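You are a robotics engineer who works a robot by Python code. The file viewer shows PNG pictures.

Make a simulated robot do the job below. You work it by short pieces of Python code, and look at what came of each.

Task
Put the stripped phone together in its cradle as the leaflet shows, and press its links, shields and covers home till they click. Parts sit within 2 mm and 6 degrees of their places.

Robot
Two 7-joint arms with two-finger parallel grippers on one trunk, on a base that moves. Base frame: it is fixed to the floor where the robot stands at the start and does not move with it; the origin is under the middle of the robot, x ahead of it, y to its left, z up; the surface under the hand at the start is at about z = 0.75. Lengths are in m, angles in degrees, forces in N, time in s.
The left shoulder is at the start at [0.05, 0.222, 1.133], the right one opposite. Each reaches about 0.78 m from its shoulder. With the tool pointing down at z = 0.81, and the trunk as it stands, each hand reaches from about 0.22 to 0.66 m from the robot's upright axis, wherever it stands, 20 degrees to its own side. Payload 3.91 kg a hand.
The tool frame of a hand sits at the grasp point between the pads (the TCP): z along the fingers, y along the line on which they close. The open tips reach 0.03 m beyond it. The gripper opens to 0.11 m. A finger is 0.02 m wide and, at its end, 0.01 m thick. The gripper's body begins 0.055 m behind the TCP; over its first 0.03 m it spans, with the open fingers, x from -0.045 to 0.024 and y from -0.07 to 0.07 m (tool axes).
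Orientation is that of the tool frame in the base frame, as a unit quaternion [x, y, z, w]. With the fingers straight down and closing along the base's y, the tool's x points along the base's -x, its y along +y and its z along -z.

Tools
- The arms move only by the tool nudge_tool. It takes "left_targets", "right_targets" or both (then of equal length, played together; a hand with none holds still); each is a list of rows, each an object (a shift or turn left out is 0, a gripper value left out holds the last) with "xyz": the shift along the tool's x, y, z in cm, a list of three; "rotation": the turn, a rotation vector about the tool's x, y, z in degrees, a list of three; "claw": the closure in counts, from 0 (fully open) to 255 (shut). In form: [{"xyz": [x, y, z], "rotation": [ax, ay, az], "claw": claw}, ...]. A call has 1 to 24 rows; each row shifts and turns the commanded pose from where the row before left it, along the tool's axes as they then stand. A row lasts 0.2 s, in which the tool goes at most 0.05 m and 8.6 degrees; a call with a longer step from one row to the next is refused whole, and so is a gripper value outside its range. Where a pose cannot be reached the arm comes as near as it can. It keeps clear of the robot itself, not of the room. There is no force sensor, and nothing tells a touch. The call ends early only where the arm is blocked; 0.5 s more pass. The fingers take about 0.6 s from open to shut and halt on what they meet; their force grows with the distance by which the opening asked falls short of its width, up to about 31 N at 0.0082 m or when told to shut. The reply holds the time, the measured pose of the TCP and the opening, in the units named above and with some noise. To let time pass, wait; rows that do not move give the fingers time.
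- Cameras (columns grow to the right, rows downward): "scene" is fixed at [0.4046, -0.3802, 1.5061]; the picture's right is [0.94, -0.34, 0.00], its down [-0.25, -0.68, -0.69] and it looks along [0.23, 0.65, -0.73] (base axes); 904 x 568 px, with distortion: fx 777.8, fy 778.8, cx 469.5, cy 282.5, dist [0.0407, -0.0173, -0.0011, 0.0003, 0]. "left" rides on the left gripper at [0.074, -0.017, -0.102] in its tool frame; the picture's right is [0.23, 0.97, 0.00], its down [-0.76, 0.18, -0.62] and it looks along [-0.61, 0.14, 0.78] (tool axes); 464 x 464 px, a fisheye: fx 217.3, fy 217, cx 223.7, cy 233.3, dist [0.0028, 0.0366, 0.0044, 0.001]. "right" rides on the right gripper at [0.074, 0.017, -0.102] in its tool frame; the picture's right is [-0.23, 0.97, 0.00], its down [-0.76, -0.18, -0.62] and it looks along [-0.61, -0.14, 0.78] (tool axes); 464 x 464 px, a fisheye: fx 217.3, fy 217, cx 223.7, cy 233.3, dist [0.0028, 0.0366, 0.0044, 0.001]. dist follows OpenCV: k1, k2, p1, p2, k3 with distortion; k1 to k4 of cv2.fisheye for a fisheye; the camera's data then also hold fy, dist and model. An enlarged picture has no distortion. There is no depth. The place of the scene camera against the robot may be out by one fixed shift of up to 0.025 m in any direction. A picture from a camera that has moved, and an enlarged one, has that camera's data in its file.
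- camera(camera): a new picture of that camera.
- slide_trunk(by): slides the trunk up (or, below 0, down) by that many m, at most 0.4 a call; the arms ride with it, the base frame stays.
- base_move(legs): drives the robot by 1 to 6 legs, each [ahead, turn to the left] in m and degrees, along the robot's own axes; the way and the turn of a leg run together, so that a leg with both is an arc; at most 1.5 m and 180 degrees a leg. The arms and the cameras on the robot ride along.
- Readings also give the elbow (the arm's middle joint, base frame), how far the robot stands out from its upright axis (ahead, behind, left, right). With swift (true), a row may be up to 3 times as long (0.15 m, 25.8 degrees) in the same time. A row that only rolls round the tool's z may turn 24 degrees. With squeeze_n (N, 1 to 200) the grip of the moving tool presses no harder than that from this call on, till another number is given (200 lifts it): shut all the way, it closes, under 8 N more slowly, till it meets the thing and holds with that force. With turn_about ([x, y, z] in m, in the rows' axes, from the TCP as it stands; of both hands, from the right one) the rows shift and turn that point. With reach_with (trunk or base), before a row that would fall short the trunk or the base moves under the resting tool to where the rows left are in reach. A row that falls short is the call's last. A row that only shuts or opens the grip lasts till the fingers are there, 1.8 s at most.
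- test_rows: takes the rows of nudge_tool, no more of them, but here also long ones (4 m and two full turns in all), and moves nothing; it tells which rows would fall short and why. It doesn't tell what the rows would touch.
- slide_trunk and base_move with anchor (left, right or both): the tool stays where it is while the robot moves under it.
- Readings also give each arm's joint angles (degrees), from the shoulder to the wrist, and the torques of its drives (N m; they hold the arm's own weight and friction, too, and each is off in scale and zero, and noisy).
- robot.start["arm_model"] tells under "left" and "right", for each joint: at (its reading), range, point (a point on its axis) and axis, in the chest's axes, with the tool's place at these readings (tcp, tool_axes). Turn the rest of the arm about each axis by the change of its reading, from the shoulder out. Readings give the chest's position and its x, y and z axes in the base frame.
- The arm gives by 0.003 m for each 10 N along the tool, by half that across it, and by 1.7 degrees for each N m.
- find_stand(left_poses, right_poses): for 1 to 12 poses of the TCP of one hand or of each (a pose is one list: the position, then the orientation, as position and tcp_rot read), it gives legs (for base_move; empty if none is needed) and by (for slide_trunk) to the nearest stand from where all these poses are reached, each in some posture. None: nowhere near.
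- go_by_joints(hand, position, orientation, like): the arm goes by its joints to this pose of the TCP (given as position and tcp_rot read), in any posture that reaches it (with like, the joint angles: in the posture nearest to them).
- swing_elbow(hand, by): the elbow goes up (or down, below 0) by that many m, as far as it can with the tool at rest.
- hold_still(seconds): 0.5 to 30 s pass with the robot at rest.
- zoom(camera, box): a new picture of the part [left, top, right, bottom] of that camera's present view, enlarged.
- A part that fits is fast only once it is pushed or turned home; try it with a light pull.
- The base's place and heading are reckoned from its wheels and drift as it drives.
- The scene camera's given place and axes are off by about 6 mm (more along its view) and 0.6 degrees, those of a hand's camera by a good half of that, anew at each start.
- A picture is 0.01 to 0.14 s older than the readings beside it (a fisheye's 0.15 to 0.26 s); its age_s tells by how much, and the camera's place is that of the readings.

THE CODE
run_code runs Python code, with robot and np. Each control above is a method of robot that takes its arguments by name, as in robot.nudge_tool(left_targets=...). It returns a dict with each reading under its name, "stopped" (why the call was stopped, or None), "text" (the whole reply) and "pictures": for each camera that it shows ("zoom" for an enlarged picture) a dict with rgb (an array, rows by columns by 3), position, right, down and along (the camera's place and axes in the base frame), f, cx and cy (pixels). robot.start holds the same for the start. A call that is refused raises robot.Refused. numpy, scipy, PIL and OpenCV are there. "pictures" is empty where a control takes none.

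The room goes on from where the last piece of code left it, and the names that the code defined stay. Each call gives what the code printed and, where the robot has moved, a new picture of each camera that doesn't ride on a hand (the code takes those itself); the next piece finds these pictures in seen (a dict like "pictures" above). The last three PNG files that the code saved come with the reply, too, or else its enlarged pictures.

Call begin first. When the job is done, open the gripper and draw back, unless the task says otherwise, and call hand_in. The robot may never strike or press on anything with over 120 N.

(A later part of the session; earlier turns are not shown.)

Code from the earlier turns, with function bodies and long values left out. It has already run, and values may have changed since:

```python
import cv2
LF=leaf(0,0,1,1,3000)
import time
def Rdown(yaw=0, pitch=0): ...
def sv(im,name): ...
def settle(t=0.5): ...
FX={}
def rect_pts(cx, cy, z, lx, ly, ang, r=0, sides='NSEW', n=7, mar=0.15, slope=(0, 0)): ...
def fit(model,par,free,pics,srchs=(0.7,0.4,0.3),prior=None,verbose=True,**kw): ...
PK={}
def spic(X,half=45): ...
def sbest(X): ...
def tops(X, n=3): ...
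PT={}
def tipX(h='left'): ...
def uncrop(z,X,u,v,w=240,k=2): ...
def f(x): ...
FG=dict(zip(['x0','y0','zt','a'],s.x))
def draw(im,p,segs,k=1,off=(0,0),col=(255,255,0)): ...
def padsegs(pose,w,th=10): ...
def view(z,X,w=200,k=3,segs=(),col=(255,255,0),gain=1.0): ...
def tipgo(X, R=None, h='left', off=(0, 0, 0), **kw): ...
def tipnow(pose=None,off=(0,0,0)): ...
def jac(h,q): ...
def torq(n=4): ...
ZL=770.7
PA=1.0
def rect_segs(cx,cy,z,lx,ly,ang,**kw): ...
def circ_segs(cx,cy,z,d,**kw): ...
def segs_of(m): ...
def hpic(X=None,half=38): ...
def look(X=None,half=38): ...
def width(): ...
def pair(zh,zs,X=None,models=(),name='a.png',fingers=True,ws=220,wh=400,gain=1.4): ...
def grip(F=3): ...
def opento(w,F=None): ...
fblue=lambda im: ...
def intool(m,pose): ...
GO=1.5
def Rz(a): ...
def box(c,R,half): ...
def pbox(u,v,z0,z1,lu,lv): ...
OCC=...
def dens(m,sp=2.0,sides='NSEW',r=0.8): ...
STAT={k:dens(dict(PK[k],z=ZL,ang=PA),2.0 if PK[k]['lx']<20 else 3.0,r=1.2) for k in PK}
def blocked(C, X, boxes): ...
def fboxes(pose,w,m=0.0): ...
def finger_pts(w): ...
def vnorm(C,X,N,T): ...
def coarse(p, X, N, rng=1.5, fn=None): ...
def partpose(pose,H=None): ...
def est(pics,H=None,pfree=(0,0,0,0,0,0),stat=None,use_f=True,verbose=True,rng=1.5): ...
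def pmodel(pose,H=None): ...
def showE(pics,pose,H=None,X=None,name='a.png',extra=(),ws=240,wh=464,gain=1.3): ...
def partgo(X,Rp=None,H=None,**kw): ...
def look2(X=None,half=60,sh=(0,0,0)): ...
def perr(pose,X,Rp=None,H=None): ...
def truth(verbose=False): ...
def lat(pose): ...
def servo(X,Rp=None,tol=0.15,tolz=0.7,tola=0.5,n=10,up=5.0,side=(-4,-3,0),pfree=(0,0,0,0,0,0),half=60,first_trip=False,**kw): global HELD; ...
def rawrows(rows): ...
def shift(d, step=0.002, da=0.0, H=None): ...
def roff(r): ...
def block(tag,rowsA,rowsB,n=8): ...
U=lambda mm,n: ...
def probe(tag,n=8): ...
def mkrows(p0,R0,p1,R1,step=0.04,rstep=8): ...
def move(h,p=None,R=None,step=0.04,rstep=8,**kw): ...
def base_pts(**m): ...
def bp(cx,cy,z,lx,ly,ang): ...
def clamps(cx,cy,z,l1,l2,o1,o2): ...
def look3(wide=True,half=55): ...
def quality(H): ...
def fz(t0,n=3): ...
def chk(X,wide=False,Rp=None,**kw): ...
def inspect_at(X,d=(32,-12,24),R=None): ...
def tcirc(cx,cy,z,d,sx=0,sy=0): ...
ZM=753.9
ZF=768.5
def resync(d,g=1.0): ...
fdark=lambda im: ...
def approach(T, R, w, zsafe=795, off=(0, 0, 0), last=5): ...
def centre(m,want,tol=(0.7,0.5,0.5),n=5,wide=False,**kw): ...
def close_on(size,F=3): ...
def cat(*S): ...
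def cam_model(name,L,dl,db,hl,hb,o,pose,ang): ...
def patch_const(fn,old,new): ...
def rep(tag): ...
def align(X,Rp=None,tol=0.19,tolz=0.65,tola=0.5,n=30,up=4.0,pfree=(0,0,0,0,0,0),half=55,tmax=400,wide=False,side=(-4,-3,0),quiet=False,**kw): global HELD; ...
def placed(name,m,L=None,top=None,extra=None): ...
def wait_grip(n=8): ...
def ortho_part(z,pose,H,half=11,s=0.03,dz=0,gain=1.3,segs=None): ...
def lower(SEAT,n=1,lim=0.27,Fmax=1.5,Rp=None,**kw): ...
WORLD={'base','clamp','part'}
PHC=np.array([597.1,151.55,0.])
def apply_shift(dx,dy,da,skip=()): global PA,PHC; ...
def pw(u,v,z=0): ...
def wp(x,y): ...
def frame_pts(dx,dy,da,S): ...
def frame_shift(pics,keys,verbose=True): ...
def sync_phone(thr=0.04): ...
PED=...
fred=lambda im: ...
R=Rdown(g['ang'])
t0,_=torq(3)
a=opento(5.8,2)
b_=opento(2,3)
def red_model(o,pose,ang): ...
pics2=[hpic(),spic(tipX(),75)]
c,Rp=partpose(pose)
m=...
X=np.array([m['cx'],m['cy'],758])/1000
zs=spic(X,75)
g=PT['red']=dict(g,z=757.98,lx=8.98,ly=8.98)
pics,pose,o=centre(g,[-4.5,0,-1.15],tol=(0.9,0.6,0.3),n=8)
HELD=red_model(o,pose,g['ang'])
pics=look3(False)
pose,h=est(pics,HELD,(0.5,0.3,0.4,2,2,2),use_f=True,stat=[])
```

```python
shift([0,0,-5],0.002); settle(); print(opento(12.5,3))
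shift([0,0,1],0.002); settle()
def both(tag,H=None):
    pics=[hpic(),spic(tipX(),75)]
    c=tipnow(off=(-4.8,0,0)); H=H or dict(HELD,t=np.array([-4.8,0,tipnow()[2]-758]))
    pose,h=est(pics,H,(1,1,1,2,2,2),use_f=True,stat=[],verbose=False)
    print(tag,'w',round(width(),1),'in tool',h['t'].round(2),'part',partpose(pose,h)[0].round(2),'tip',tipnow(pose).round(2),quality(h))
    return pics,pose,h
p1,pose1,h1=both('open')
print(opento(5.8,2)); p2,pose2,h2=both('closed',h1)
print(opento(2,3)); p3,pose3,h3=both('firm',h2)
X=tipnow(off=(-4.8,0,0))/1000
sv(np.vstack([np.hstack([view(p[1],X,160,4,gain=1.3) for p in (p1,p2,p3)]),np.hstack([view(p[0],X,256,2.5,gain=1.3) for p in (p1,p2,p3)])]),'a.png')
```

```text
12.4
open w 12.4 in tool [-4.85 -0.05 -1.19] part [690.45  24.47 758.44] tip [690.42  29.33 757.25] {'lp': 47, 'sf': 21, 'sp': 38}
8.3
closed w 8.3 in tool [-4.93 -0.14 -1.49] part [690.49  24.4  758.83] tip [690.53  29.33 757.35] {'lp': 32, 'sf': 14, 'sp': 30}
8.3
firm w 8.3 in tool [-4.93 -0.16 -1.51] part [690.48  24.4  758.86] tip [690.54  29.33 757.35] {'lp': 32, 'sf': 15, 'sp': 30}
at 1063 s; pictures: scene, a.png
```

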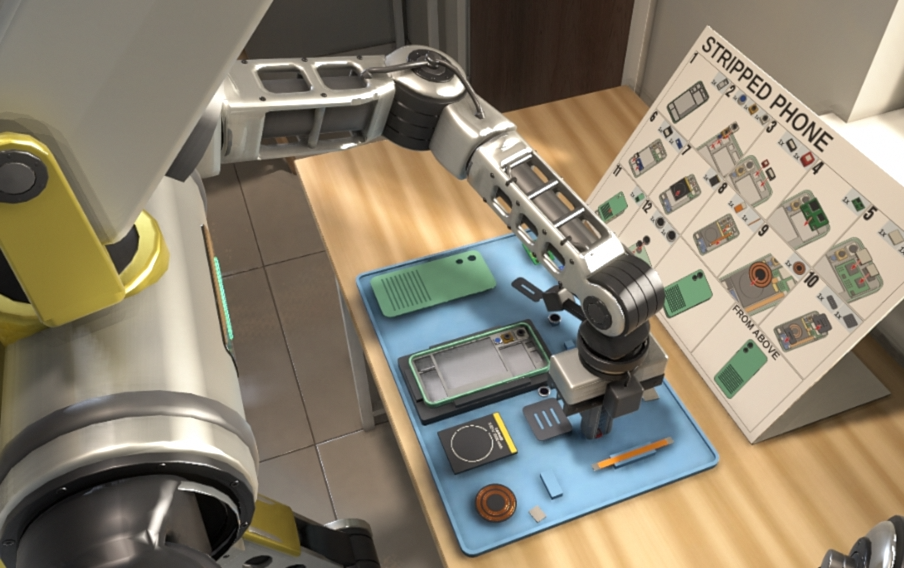

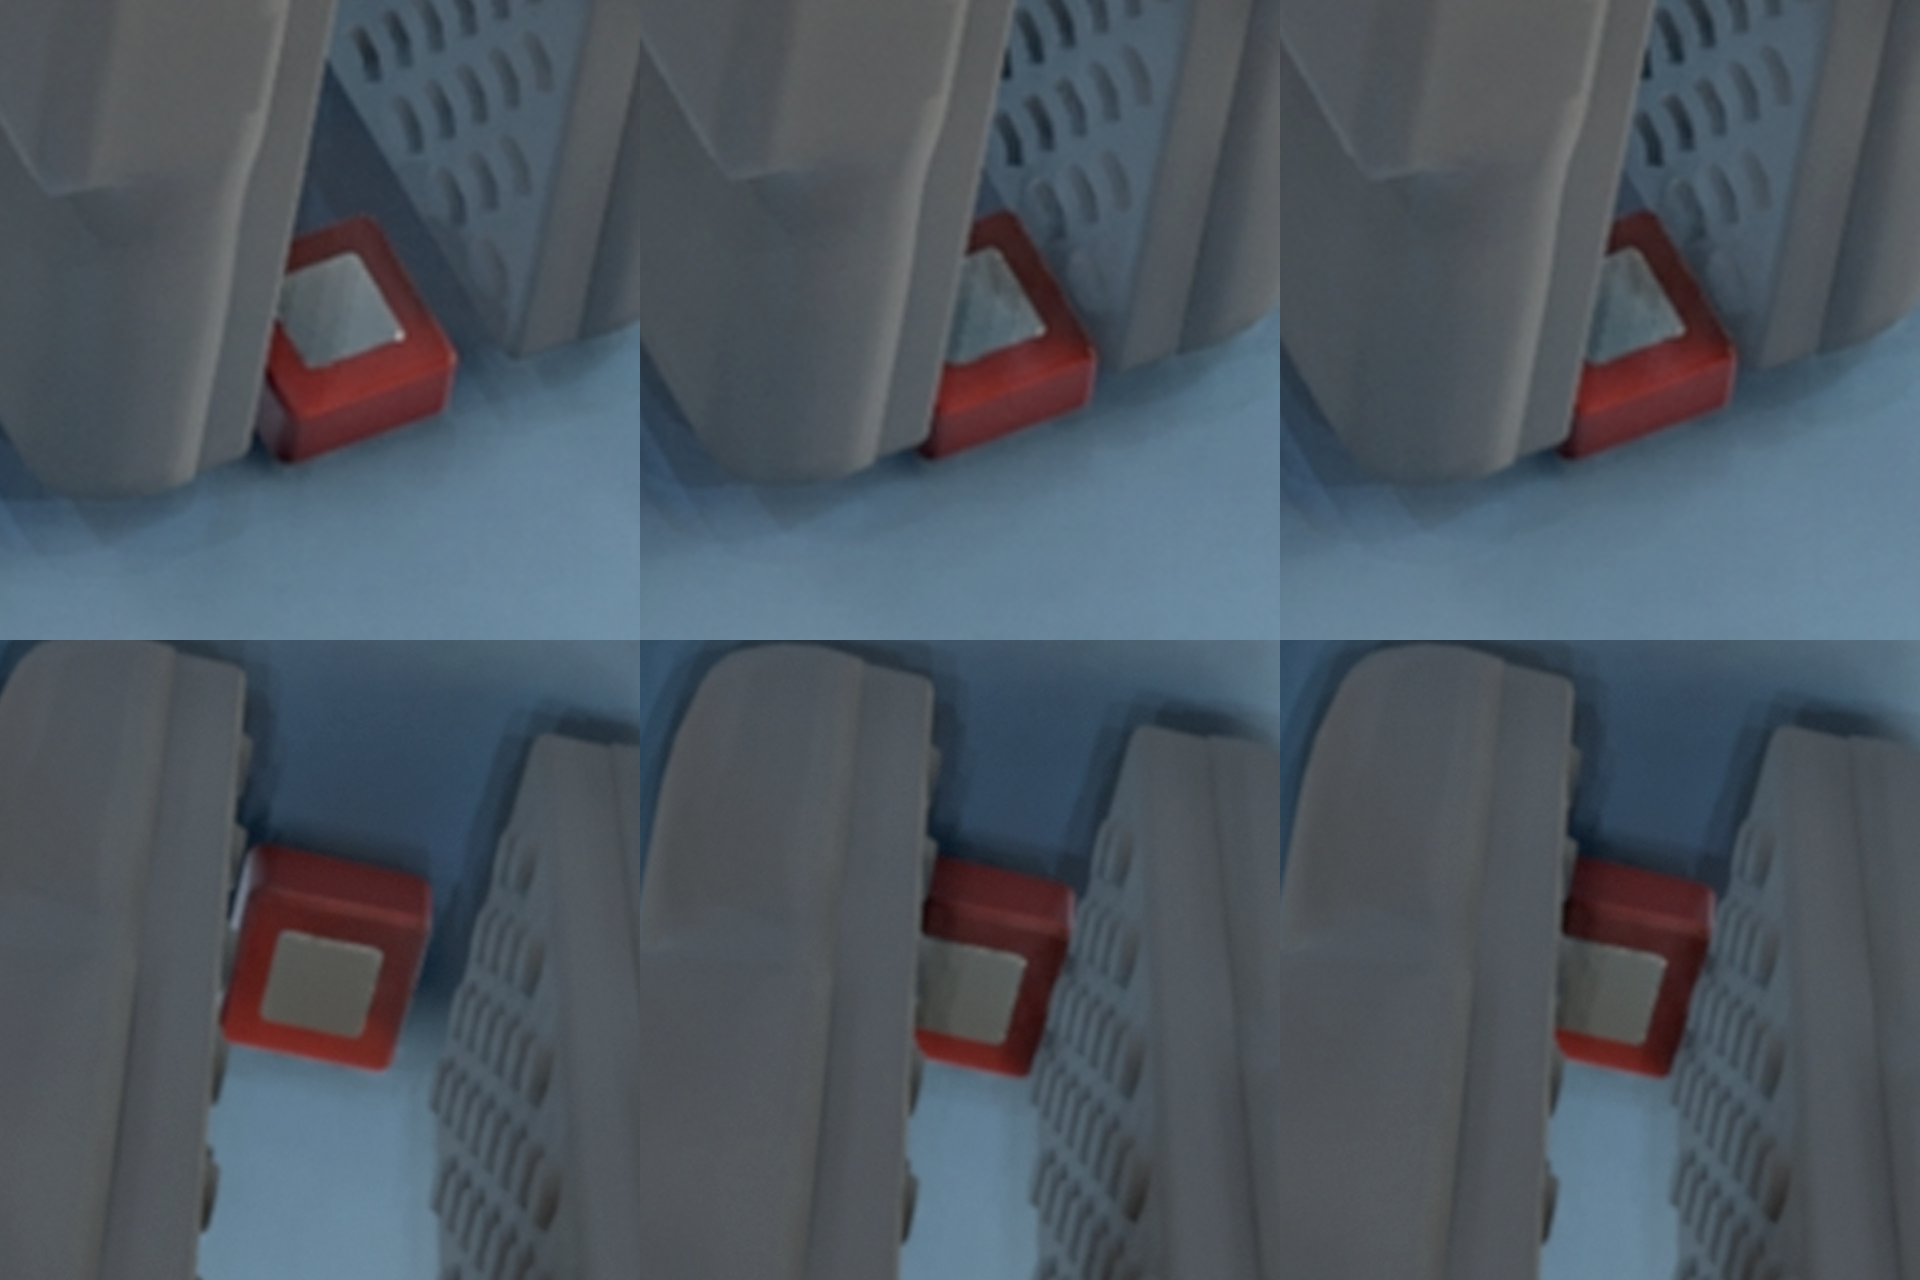

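```python
import inspect
names=['move','mkrows','tipgo','tipnow','shift','partgo','partpose','Rdown','tilt','settle','opento','close_on','width','approach','centre','intool','snap','hpic','spic','look3','est','align','chk','lower','inspect_at','resync','sync_phone','apply_shift','pw','wp','fit','rect_pts','circ_pts','red_model','cam_model','placed','showE','ortho','ortho_part','tops','sbest','sv','torq','fz']
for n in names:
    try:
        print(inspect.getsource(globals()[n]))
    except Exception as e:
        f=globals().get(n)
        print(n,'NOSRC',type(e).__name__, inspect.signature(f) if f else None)
```

```text
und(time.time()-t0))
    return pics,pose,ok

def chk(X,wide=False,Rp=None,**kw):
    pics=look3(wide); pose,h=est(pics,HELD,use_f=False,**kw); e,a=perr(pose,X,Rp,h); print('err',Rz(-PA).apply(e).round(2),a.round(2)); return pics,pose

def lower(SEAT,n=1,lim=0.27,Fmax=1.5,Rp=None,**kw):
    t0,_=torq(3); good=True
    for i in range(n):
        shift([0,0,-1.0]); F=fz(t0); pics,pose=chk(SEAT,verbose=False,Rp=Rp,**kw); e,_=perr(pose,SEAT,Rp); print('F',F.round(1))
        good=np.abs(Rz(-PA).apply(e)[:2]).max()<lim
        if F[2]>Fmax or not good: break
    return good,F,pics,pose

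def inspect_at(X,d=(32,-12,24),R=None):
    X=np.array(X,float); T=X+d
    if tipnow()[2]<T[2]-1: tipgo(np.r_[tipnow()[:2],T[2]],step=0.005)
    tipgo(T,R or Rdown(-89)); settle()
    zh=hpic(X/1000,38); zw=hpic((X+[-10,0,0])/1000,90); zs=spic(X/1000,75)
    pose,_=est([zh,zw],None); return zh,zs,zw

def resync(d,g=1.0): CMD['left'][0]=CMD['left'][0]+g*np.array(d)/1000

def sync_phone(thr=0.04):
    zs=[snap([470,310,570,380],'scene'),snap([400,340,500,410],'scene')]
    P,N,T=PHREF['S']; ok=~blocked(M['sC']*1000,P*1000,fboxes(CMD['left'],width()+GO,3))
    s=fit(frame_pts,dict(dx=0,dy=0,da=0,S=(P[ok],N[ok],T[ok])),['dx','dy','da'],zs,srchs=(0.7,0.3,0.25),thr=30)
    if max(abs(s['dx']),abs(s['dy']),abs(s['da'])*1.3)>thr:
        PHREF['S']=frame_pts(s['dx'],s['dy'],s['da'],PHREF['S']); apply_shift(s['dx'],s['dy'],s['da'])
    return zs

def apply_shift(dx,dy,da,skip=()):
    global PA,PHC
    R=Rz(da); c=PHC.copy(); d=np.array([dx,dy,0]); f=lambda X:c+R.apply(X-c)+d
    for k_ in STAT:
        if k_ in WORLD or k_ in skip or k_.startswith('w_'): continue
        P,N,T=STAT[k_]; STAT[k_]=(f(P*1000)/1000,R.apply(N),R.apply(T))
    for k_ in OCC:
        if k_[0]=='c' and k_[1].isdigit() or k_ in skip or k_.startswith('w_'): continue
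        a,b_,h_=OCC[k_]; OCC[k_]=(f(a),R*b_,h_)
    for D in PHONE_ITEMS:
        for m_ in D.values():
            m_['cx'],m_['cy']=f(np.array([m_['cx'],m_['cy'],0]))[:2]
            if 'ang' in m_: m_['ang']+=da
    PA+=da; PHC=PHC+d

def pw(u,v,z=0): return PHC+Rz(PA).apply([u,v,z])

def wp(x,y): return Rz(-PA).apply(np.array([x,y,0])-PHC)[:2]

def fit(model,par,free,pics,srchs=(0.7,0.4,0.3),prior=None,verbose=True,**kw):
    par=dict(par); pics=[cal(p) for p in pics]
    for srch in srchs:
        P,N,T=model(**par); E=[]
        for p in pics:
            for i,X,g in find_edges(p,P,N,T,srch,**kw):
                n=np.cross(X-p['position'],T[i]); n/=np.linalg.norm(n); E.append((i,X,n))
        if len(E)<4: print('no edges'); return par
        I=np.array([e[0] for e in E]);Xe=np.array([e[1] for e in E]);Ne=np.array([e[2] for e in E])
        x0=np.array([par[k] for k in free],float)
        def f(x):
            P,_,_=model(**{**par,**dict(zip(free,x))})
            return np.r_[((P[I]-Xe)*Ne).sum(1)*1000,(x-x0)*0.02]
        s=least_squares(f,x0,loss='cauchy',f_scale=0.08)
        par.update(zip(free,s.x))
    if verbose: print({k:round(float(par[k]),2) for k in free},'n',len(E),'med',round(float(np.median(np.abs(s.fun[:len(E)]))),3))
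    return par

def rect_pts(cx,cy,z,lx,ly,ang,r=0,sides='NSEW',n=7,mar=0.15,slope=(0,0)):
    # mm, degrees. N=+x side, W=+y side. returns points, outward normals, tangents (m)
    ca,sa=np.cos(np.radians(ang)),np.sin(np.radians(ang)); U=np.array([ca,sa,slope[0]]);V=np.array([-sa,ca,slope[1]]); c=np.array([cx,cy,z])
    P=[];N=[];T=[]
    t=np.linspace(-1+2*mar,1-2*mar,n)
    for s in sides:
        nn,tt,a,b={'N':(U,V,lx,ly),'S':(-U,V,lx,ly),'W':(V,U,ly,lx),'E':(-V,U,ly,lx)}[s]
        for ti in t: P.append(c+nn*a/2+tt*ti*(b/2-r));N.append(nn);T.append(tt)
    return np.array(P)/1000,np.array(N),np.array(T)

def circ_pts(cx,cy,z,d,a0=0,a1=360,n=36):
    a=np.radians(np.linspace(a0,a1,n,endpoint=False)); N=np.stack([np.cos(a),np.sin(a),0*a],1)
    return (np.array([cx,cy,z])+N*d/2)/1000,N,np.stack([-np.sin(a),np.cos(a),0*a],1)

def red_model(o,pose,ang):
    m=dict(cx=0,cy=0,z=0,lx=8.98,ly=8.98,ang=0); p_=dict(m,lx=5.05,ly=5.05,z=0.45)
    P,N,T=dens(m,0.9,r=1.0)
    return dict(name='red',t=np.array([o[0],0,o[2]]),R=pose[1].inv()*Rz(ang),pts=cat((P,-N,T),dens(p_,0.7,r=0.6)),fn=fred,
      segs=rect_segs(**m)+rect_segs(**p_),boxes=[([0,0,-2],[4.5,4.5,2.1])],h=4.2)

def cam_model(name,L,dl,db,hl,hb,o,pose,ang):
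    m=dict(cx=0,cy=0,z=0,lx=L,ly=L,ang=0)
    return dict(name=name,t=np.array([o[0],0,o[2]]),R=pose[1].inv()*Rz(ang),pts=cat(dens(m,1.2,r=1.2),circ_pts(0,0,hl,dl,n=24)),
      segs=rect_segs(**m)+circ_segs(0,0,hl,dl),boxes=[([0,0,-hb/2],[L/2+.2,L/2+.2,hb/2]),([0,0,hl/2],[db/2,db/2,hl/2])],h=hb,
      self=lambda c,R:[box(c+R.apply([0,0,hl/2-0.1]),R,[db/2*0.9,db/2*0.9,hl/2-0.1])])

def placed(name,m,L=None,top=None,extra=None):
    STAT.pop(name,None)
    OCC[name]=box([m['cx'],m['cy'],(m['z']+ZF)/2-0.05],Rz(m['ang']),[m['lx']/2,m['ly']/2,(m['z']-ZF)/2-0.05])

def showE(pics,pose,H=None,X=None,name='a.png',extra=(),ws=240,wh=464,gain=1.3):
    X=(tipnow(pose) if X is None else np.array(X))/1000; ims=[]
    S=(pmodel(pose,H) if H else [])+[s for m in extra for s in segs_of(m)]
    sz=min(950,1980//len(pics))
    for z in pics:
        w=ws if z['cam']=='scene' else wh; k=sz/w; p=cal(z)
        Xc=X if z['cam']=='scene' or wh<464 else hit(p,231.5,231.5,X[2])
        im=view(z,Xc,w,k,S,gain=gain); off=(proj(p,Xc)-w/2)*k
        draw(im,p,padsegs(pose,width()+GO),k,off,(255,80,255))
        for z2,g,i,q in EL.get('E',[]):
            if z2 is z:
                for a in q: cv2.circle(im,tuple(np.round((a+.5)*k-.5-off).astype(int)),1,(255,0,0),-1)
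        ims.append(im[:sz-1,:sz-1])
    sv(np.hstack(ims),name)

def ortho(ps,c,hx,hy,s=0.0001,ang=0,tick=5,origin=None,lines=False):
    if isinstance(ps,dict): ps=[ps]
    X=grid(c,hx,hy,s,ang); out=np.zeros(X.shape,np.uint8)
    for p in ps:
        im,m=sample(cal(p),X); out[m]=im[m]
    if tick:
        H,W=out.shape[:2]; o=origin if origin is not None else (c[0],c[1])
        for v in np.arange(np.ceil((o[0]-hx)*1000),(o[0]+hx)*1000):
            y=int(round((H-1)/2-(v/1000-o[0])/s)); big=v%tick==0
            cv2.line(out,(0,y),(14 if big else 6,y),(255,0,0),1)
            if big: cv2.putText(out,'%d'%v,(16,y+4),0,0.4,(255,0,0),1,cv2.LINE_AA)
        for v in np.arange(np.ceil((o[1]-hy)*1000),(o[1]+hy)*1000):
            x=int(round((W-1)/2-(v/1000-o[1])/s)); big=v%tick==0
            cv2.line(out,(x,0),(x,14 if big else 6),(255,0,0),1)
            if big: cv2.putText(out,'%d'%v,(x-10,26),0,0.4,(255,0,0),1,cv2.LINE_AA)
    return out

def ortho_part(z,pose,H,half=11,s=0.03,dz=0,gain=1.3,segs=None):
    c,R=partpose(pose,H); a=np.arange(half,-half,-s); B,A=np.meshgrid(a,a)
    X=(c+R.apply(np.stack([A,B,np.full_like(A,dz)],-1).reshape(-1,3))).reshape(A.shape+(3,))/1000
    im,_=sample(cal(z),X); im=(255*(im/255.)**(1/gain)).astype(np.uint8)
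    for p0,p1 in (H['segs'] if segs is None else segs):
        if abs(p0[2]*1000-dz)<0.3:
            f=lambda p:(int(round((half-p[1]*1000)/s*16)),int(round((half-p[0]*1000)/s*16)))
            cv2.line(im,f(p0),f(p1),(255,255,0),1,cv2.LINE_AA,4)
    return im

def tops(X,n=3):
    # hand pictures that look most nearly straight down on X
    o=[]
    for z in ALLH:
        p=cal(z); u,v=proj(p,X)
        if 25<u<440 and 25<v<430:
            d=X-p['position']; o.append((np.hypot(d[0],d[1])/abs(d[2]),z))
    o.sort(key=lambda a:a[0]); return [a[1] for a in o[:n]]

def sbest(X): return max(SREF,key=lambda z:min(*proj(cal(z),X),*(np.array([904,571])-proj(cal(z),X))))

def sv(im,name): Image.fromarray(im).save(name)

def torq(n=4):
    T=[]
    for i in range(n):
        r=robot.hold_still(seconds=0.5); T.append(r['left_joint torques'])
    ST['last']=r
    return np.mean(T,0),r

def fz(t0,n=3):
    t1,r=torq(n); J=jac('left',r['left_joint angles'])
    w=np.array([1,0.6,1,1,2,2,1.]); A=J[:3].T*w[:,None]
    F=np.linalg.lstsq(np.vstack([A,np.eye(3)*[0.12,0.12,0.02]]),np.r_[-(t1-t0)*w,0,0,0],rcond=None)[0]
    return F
at 1063 s; pictures: none, as the robot has not moved
```

```python
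np.set_printoptions(precision=2,suppress=True,linewidth=160)
print('STAT',{k:len(v[0]) for k,v in STAT.items()}); print('WORLD',WORLD); print('OCC',list(OCC))
for k,v in PK.items(): print('PK',k,{a:round(float(b),2) for a,b in v.items() if np.isscalar(b)})
for k,v in PT.items(): print('PT',k,{a:round(float(b),2) for a,b in v.items() if np.isscalar(b)})
for k,v in FX.items(): print('FX',k,{a:round(float(b),2) for a,b in v.items() if np.isscalar(b)})
print(FG,GO,PHC,PA,ZM,ZL,ZF); print(h3['t'],HELD['t'],h3['R'].as_rotvec(degrees=True),HELD['R'].as_rotvec(degrees=True)); print(tipnow(),width())
import time; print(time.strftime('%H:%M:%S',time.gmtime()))
```

```text
STAT {'red': 16, 'ear': 26, 'main': 50, 'bat': 88, 'spk': 26, 'sub': 44, 'rimo': 130, 'rimi': 126, 'base': 56, 'clamp': 104, 'bluf': 16, 'goldf': 36, 'silf': 14, 'w_ped': 42}
WORLD {'base', 'part', 'clamp'}
OCC ['w1', 'w2', 'w3', 'w4', 'r0', 'r1', 'r2', 'r3', 'c0', 'c1', 'c2', 'c3', 'blu', 'gold', 'goldL', 'sil', 'silL']
PK sil {'cx': 660.72, 'cy': 176.52, 'z': 770.77, 'lx': 15.5, 'ly': 15.52, 'ang': 0.82}
PK gold {'cx': 642.77, 'cy': 176.26, 'z': 770.71, 'lx': 13.49, 'ly': 13.55, 'ang': 0.86}
PK blu {'cx': 630.13, 'cy': 176.08, 'z': 770.69, 'lx': 9.59, 'ly': 9.53, 'ang': 0.94}
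PK red {'cx': 665.0, 'cy': 157.58, 'z': 770.79, 'lx': 9.5, 'ly': 9.5, 'ang': 0.83}
PK ear {'cx': 665.24, 'cy': 138.66, 'z': 770.74, 'lx': 9.37, 'ly': 18.46, 'ang': 0.95}
PK main {'cx': 642.3, 'cy': 142.34, 'z': 770.7, 'lx': 30.51, 'ly': 44.46, 'ang': 0.92}
PK bat {'cx': 587.15, 'cy': 157.44, 'z': 770.7, 'lx': 74.45, 'ly': 56.48, 'ang': 0.87}
PK spk {'cx': 535.93, 'cy': 174.68, 'z': 770.7, 'lx': 21.5, 'ly': 19.5, 'ang': 0.97}
PK sub {'cx': 536.47, 'cy': 140.72, 'z': 770.7, 'lx': 20.51, 'ly': 44.48, 'ang': 0.92}
PT sil {'cx': 699.15, 'cy': 318.55, 'z': 758.4, 'lx': 14.61, 'ly': 14.73, 'ang': 12.37}
PT gold {'cx': 577.64, 'cy': 231.29, 'z': 758.22, 'lx': 12.62, 'ly': 12.66, 'ang': 0.87}
PT red {'cx': 690.34, 'cy': 24.7, 'z': 757.98, 'lx': 8.98, 'ly': 8.98, 'ang': 1.0}
PT ear {'cx': 708.27, 'cy': 63.74, 'z': 758.19, 'lx': 8.78, 'ly': 17.79, 'ang': 1.01}
PT spk {'cx': 738.61, 'cy': 146.12, 'z': 758.51, 'lx': 18.49, 'ly': 20.44, 'ang': 12.55}
PT sh1 {'cx': 772.49, 'cy': 52.89, 'z': 755.14, 'lx': 17.78, 'ly': 15.91, 'ang': -5.97}
PT sh2 {'cx': 589.41, 'cy': -40.21, 'z': 755.36, 'lx': 11.9, 'ly': 14.94, 'ang': 16.06}
PT sl {'cx': 757.43, 'cy': 109.55, 'z': 762.42, 'lx': 16.86, 'ly': 7.92, 'ang': 0.81}
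PT blu {'cx': 715.47, 'cy': 108.53, 'z': 758.4, 'd': 6.83}
PT R1 {'cx': 714.05, 'cy': 191.57, 'z': 764.53, 'd': 12.62}
PT R2 {'cx': 657.93, 'cy': 97.19, 'z': 757.33, 'd': 10.4}
PT goldL {'cx': 577.52, 'cy': 231.15, 'z': 760.66, 'd': 4.96}
PT goldB {'cx': 577.52, 'cy': 231.15, 'z': 760.66, 'd': 8.39}
PT silL {'cx': 699.18, 'cy': 318.64, 'z': 760.55, 'd': 6.14}
PT silB {'cx': 699.18, 'cy': 318.64, 'z': 760.55, 'd': 10.4}
PT redP {'cx': 690.34, 'cy': 24.7, 'z': 758.44, 'lx': 5.05, 'ly': 5.05, 'ang': 1.0}
Traceback (most recent call last):
  File "code85", line 5, in <module>
    for k,v in FX.items(): print('FX',k,{a:round(float(b),2) for a,b in v.items() if np.isscalar(b)})
                                                                        ^^^^^^^
AttributeError: 'numpy.ndarray' object has no attribute 'items'. Did you mean: 'item'?
at 1063 s; pictures: none, as the robot has not moved
```

```python
print(FG,GO,PHC,PA,ZM,ZL,ZF); print(h3['t'],HELD['t'],h3['R'].as_rotvec(degrees=True),HELD['R'].as_rotvec(degrees=True)); print(tipnow(),width())
print(type(LF), getattr(LF,'shape',None))
sv(LF,'leaf2.png')
z=robot.camera(camera='scene')['pictures']['scene']; sv(cv2.resize(z['rgb'],None,fx=2,fy=2,interpolation=cv2.INTER_CUBIC),'a.png')
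```

```text
{'x0': 0.05, 'y0': 0.1, 'zt': 30.1, 'a': np.float64(9.478487301838335)} 1.5 [597.39 151.55   0.  ] 0.8847638822609671 753.9 770.7 768.5
[-4.93 -0.16 -1.51] [-4.91  0.   -0.91] [-126.74 -126.98   -1.96] [127.15 127.39  -0.09]
[690.27  29.69 757.44] 8.3
<class 'numpy.ndarray'> (2186, 3000, 3)
at 1063 s; pictures: a.png
```

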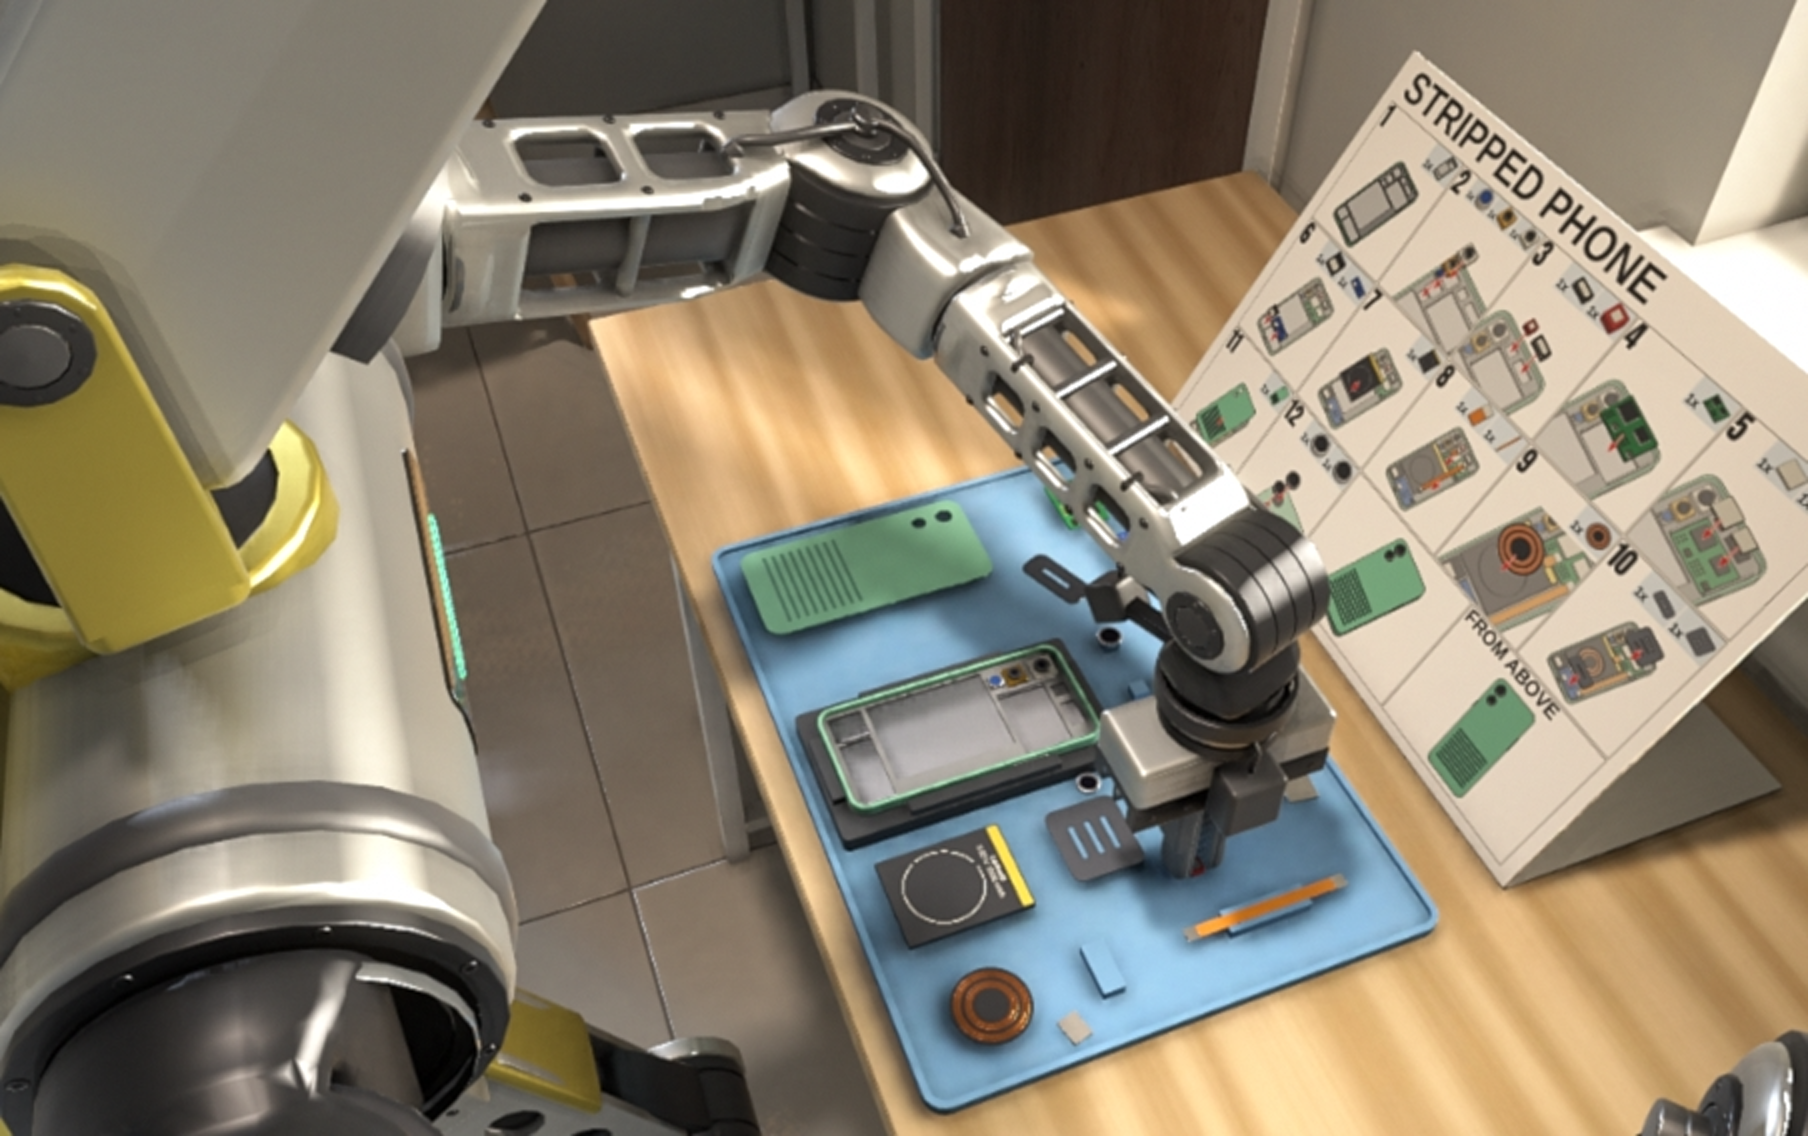

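```python
sv(cv2.resize(LF,None,fx=0.66,fy=0.66,interpolation=cv2.INTER_AREA),'leaf2.png')
HELD=dict(HELD,t=h3['t'].copy())
STAT.pop('part',None)
shift([0,0,4],0.001); tipgo(np.r_[tipnow()[:2],795],step=0.01); settle(); print(width())
sync_phone()
m=PK['red']; SEAT=np.array([m['cx'],m['cy'],ZF+4.2])
partgo(SEAT+[0,0,18],step=0.02); partgo(SEAT+[0,0,7],step=0.004); settle()
pics=look3(True); pose,h=est(pics,HELD,(0.7,0.4,0.8,2,2,2),use_f=True); print(perr(pose,SEAT,None,h),tipnow(pose),quality(h))
showE(pics[:2],pose,h,extra=[PK['red']])
```

```text
8.3
{'dx': -0.0, 'dy': -0.0, 'da': 0.0} n 216 med 0.003
  dtip [-0.43 -0.58 -0.77] sd [0.02 0.03 0.06] drot [0.02 0.12 0.07] [('ls', 137, 0.07), ('lp', 29, 0.06), ('sf', 15, 0.08), ('sp', 36, 0.05), ('ls', 232, 0.09), ('lp', 24, 0.12)]
  part in tool [-4.96 -0.26 -1.28] dR [-1.17 -0.13 -0.22] sd [0.04 0.04 0.07 1.18 0.71 0.67]
(array([-0.52, -0.57,  5.98]), array([-0.05, -1.  ,  0.29])) [664.64 161.98 777.4 ] {'ls': 232, 'lp': 29, 'sf': 15, 'sp': 36}
at 1069 s; pictures: scene, leaf2.png, a.png
```

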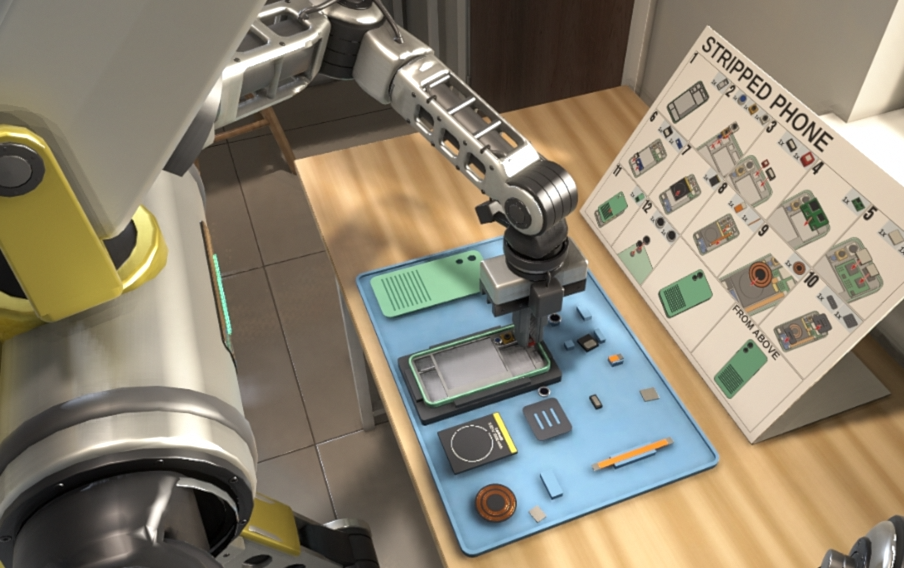

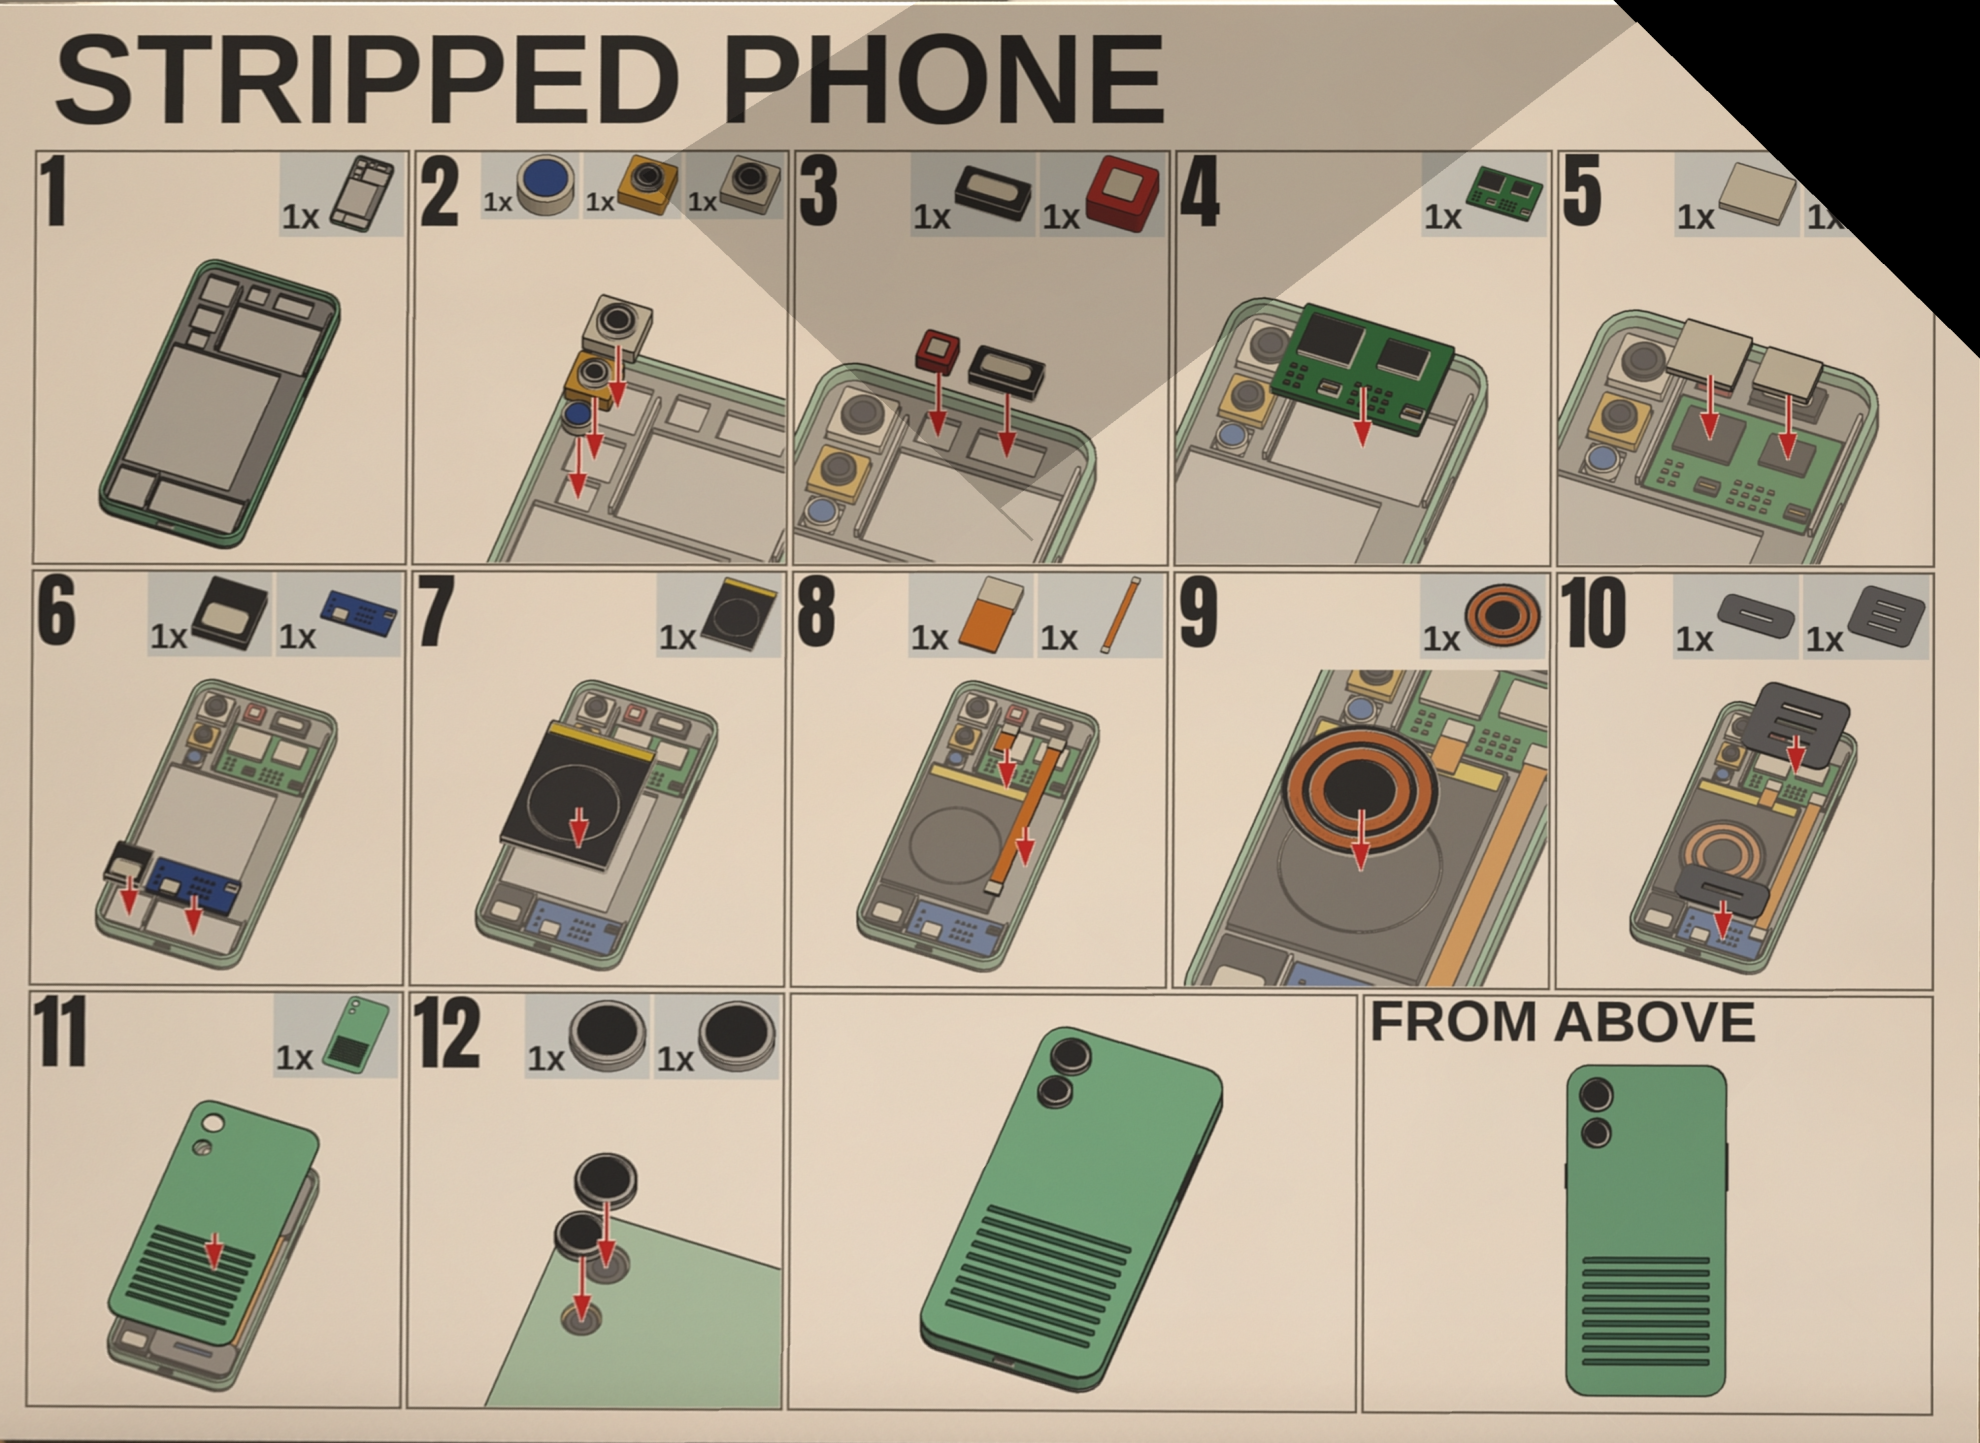

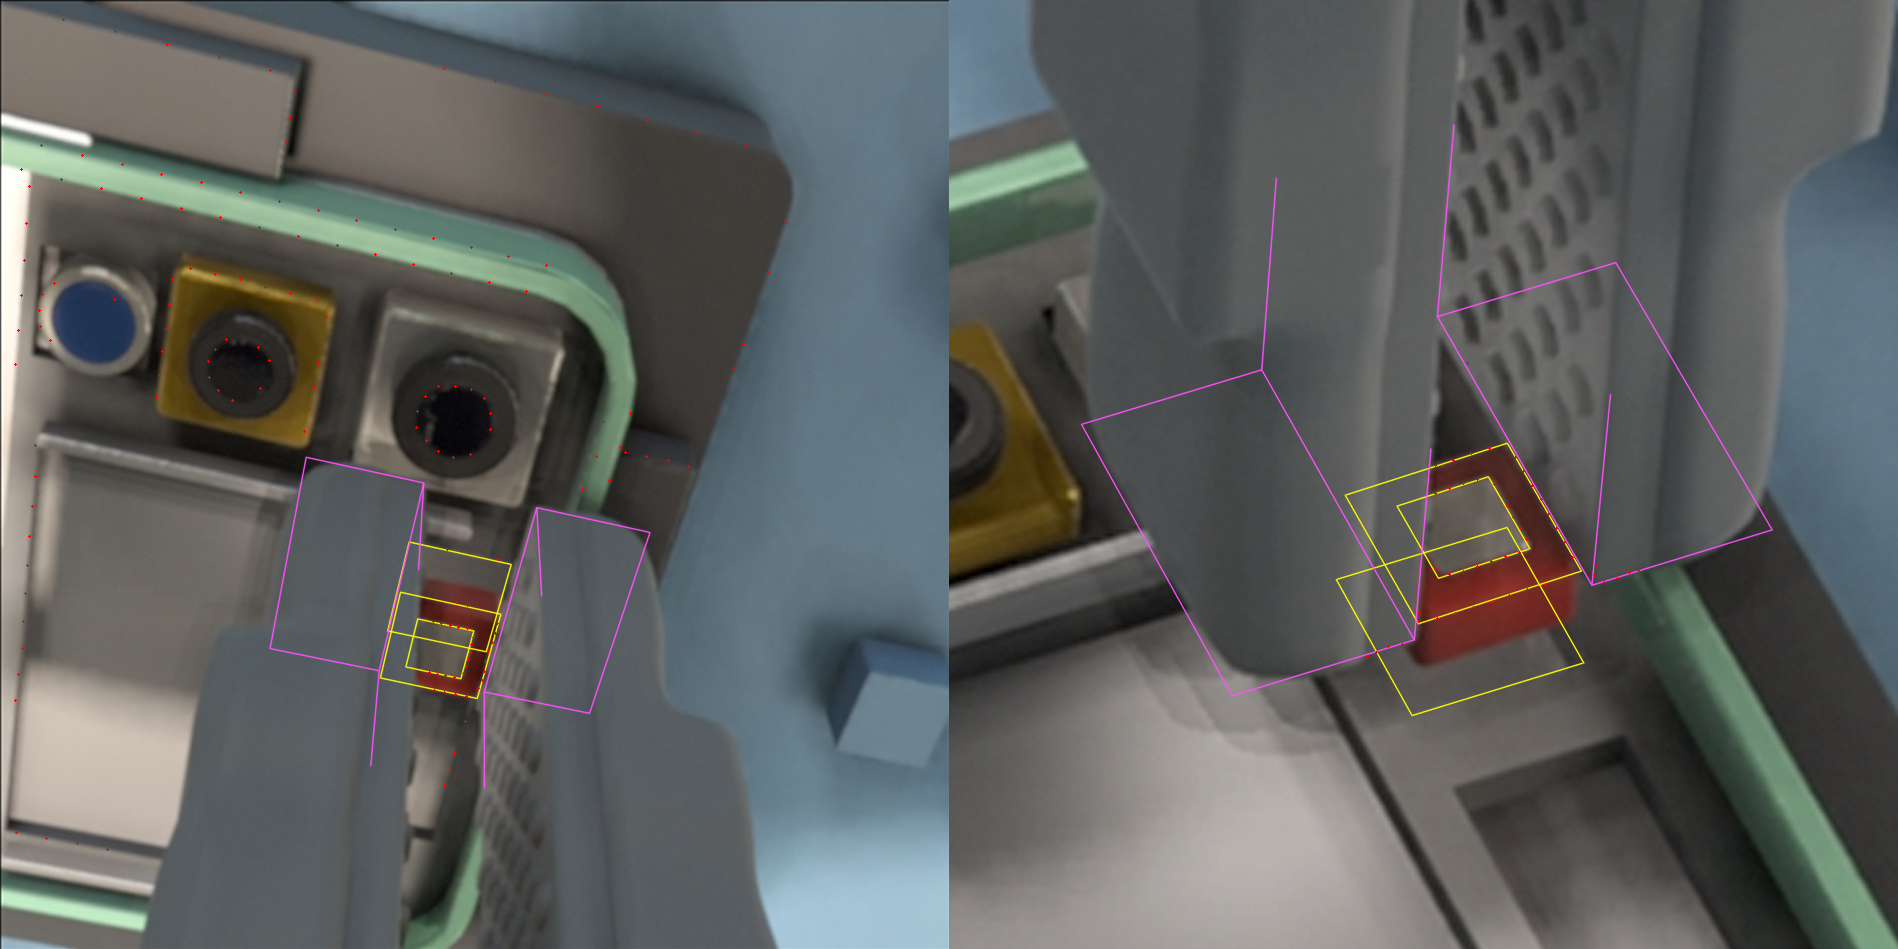

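```python
HELD=dict(h,R=HELD['R']); resync(tipnow(pose)-tipnow(),0.5)
pics,pose,ok=align(SEAT+[0,0,5.2],tol=0.13,tolz=0.62,n=24,up=3.0)
print(tipnow(pose))
```

```text
dtip [-0.08 -0.15 -0.26] sd [0.02 0.02 0.04] drot [-0.02  0.14  0.07] [('ls', 140, 0.09), ('lp', 31, 0.08), ('sp', 36, 0.05), ('ls', 229, 0.07), ('lp', 24, 0.14)]
0: -0.38 -0.42 0.90 a0.1 | 1: 0.80 -0.21 0.34 a0.1 | 2: 0.30 0.01 -0.53 a0.1 | 3: -0.48 -0.08 0.71 a0.1 | 4: 0.44 -0.16 0.31 a0.1 | 5: -0.17 0.27 -0.23 a0.2 | 6: 0.49 -0.26 -0.40 a0.1 | 7: -0.16 0.53 0.27 a0.1 | 8: -0.20 0.30 -0.23 a0.2 | 9: -0.27 -0.13 0.12 a0.1 | 10: 0.20 -0.20 -0.27 a0.1 | 11: 0.40 0.04 0.01 a0.1 | 12: -0.31 0.07 -0.62 a0.1 | 13: -0.10 -0.29 0.67 a0.1 | 14: -0.22 -0.20 -0.42 a0.1 | 15: -0.10 -0.13 -0.21 a0.1 OK dt [ 0.02 -0.02  0.07] tilt [0.04 0.17] 152
[665.07 162.42 776.41]
at 1108 s; pictures: scene, 2412_zoom.png, 2416_zoom.png, 2417_zoom.png
```

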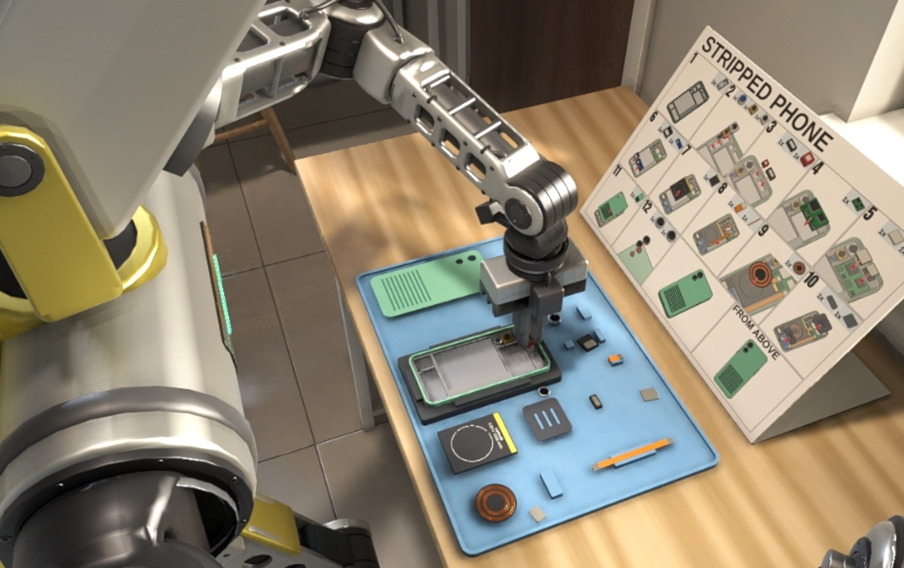

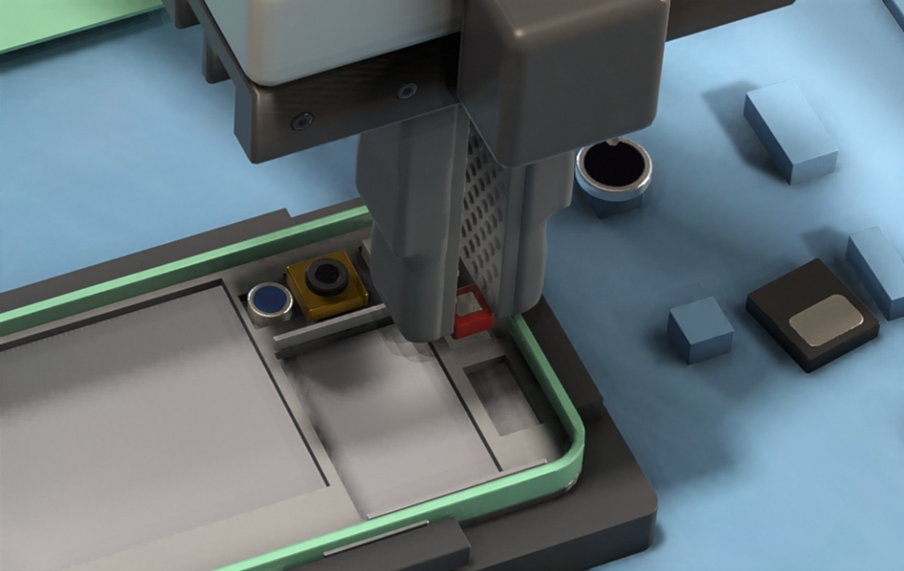

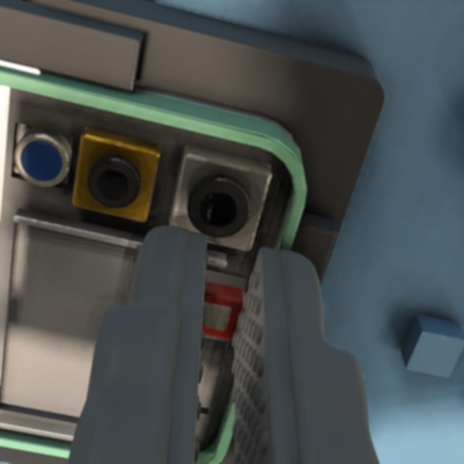

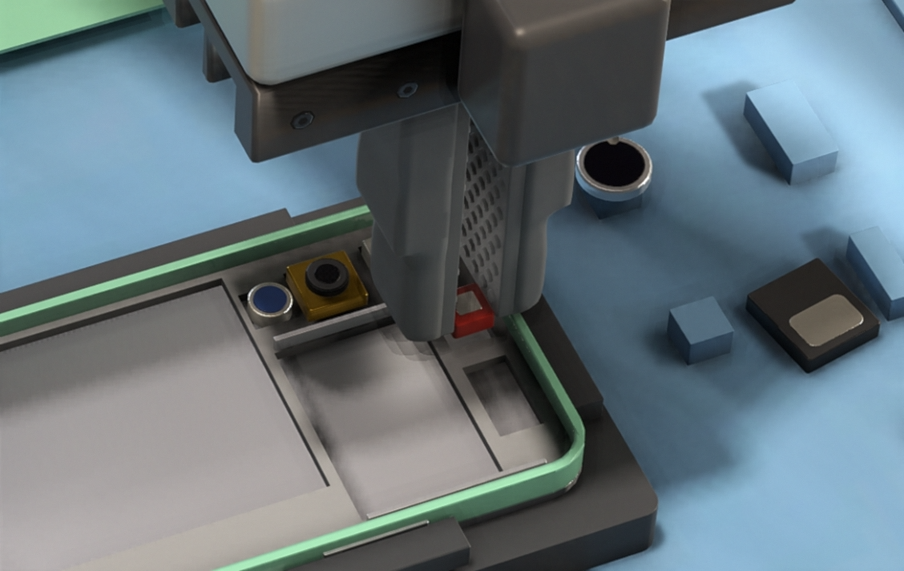

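```python
good,F,pics,pose=lower(SEAT,1); print(tipnow(pose)); showE(pics[:2],pose,HELD,extra=[PK['red']])
```

```text
err [ 0.   -0.06  4.4 ] [0.07 0.16 0.05]
F [0.1 0.3 0.8]
[665.17 162.49 775.83]
at 1112 s; pictures: scene, a.png
```

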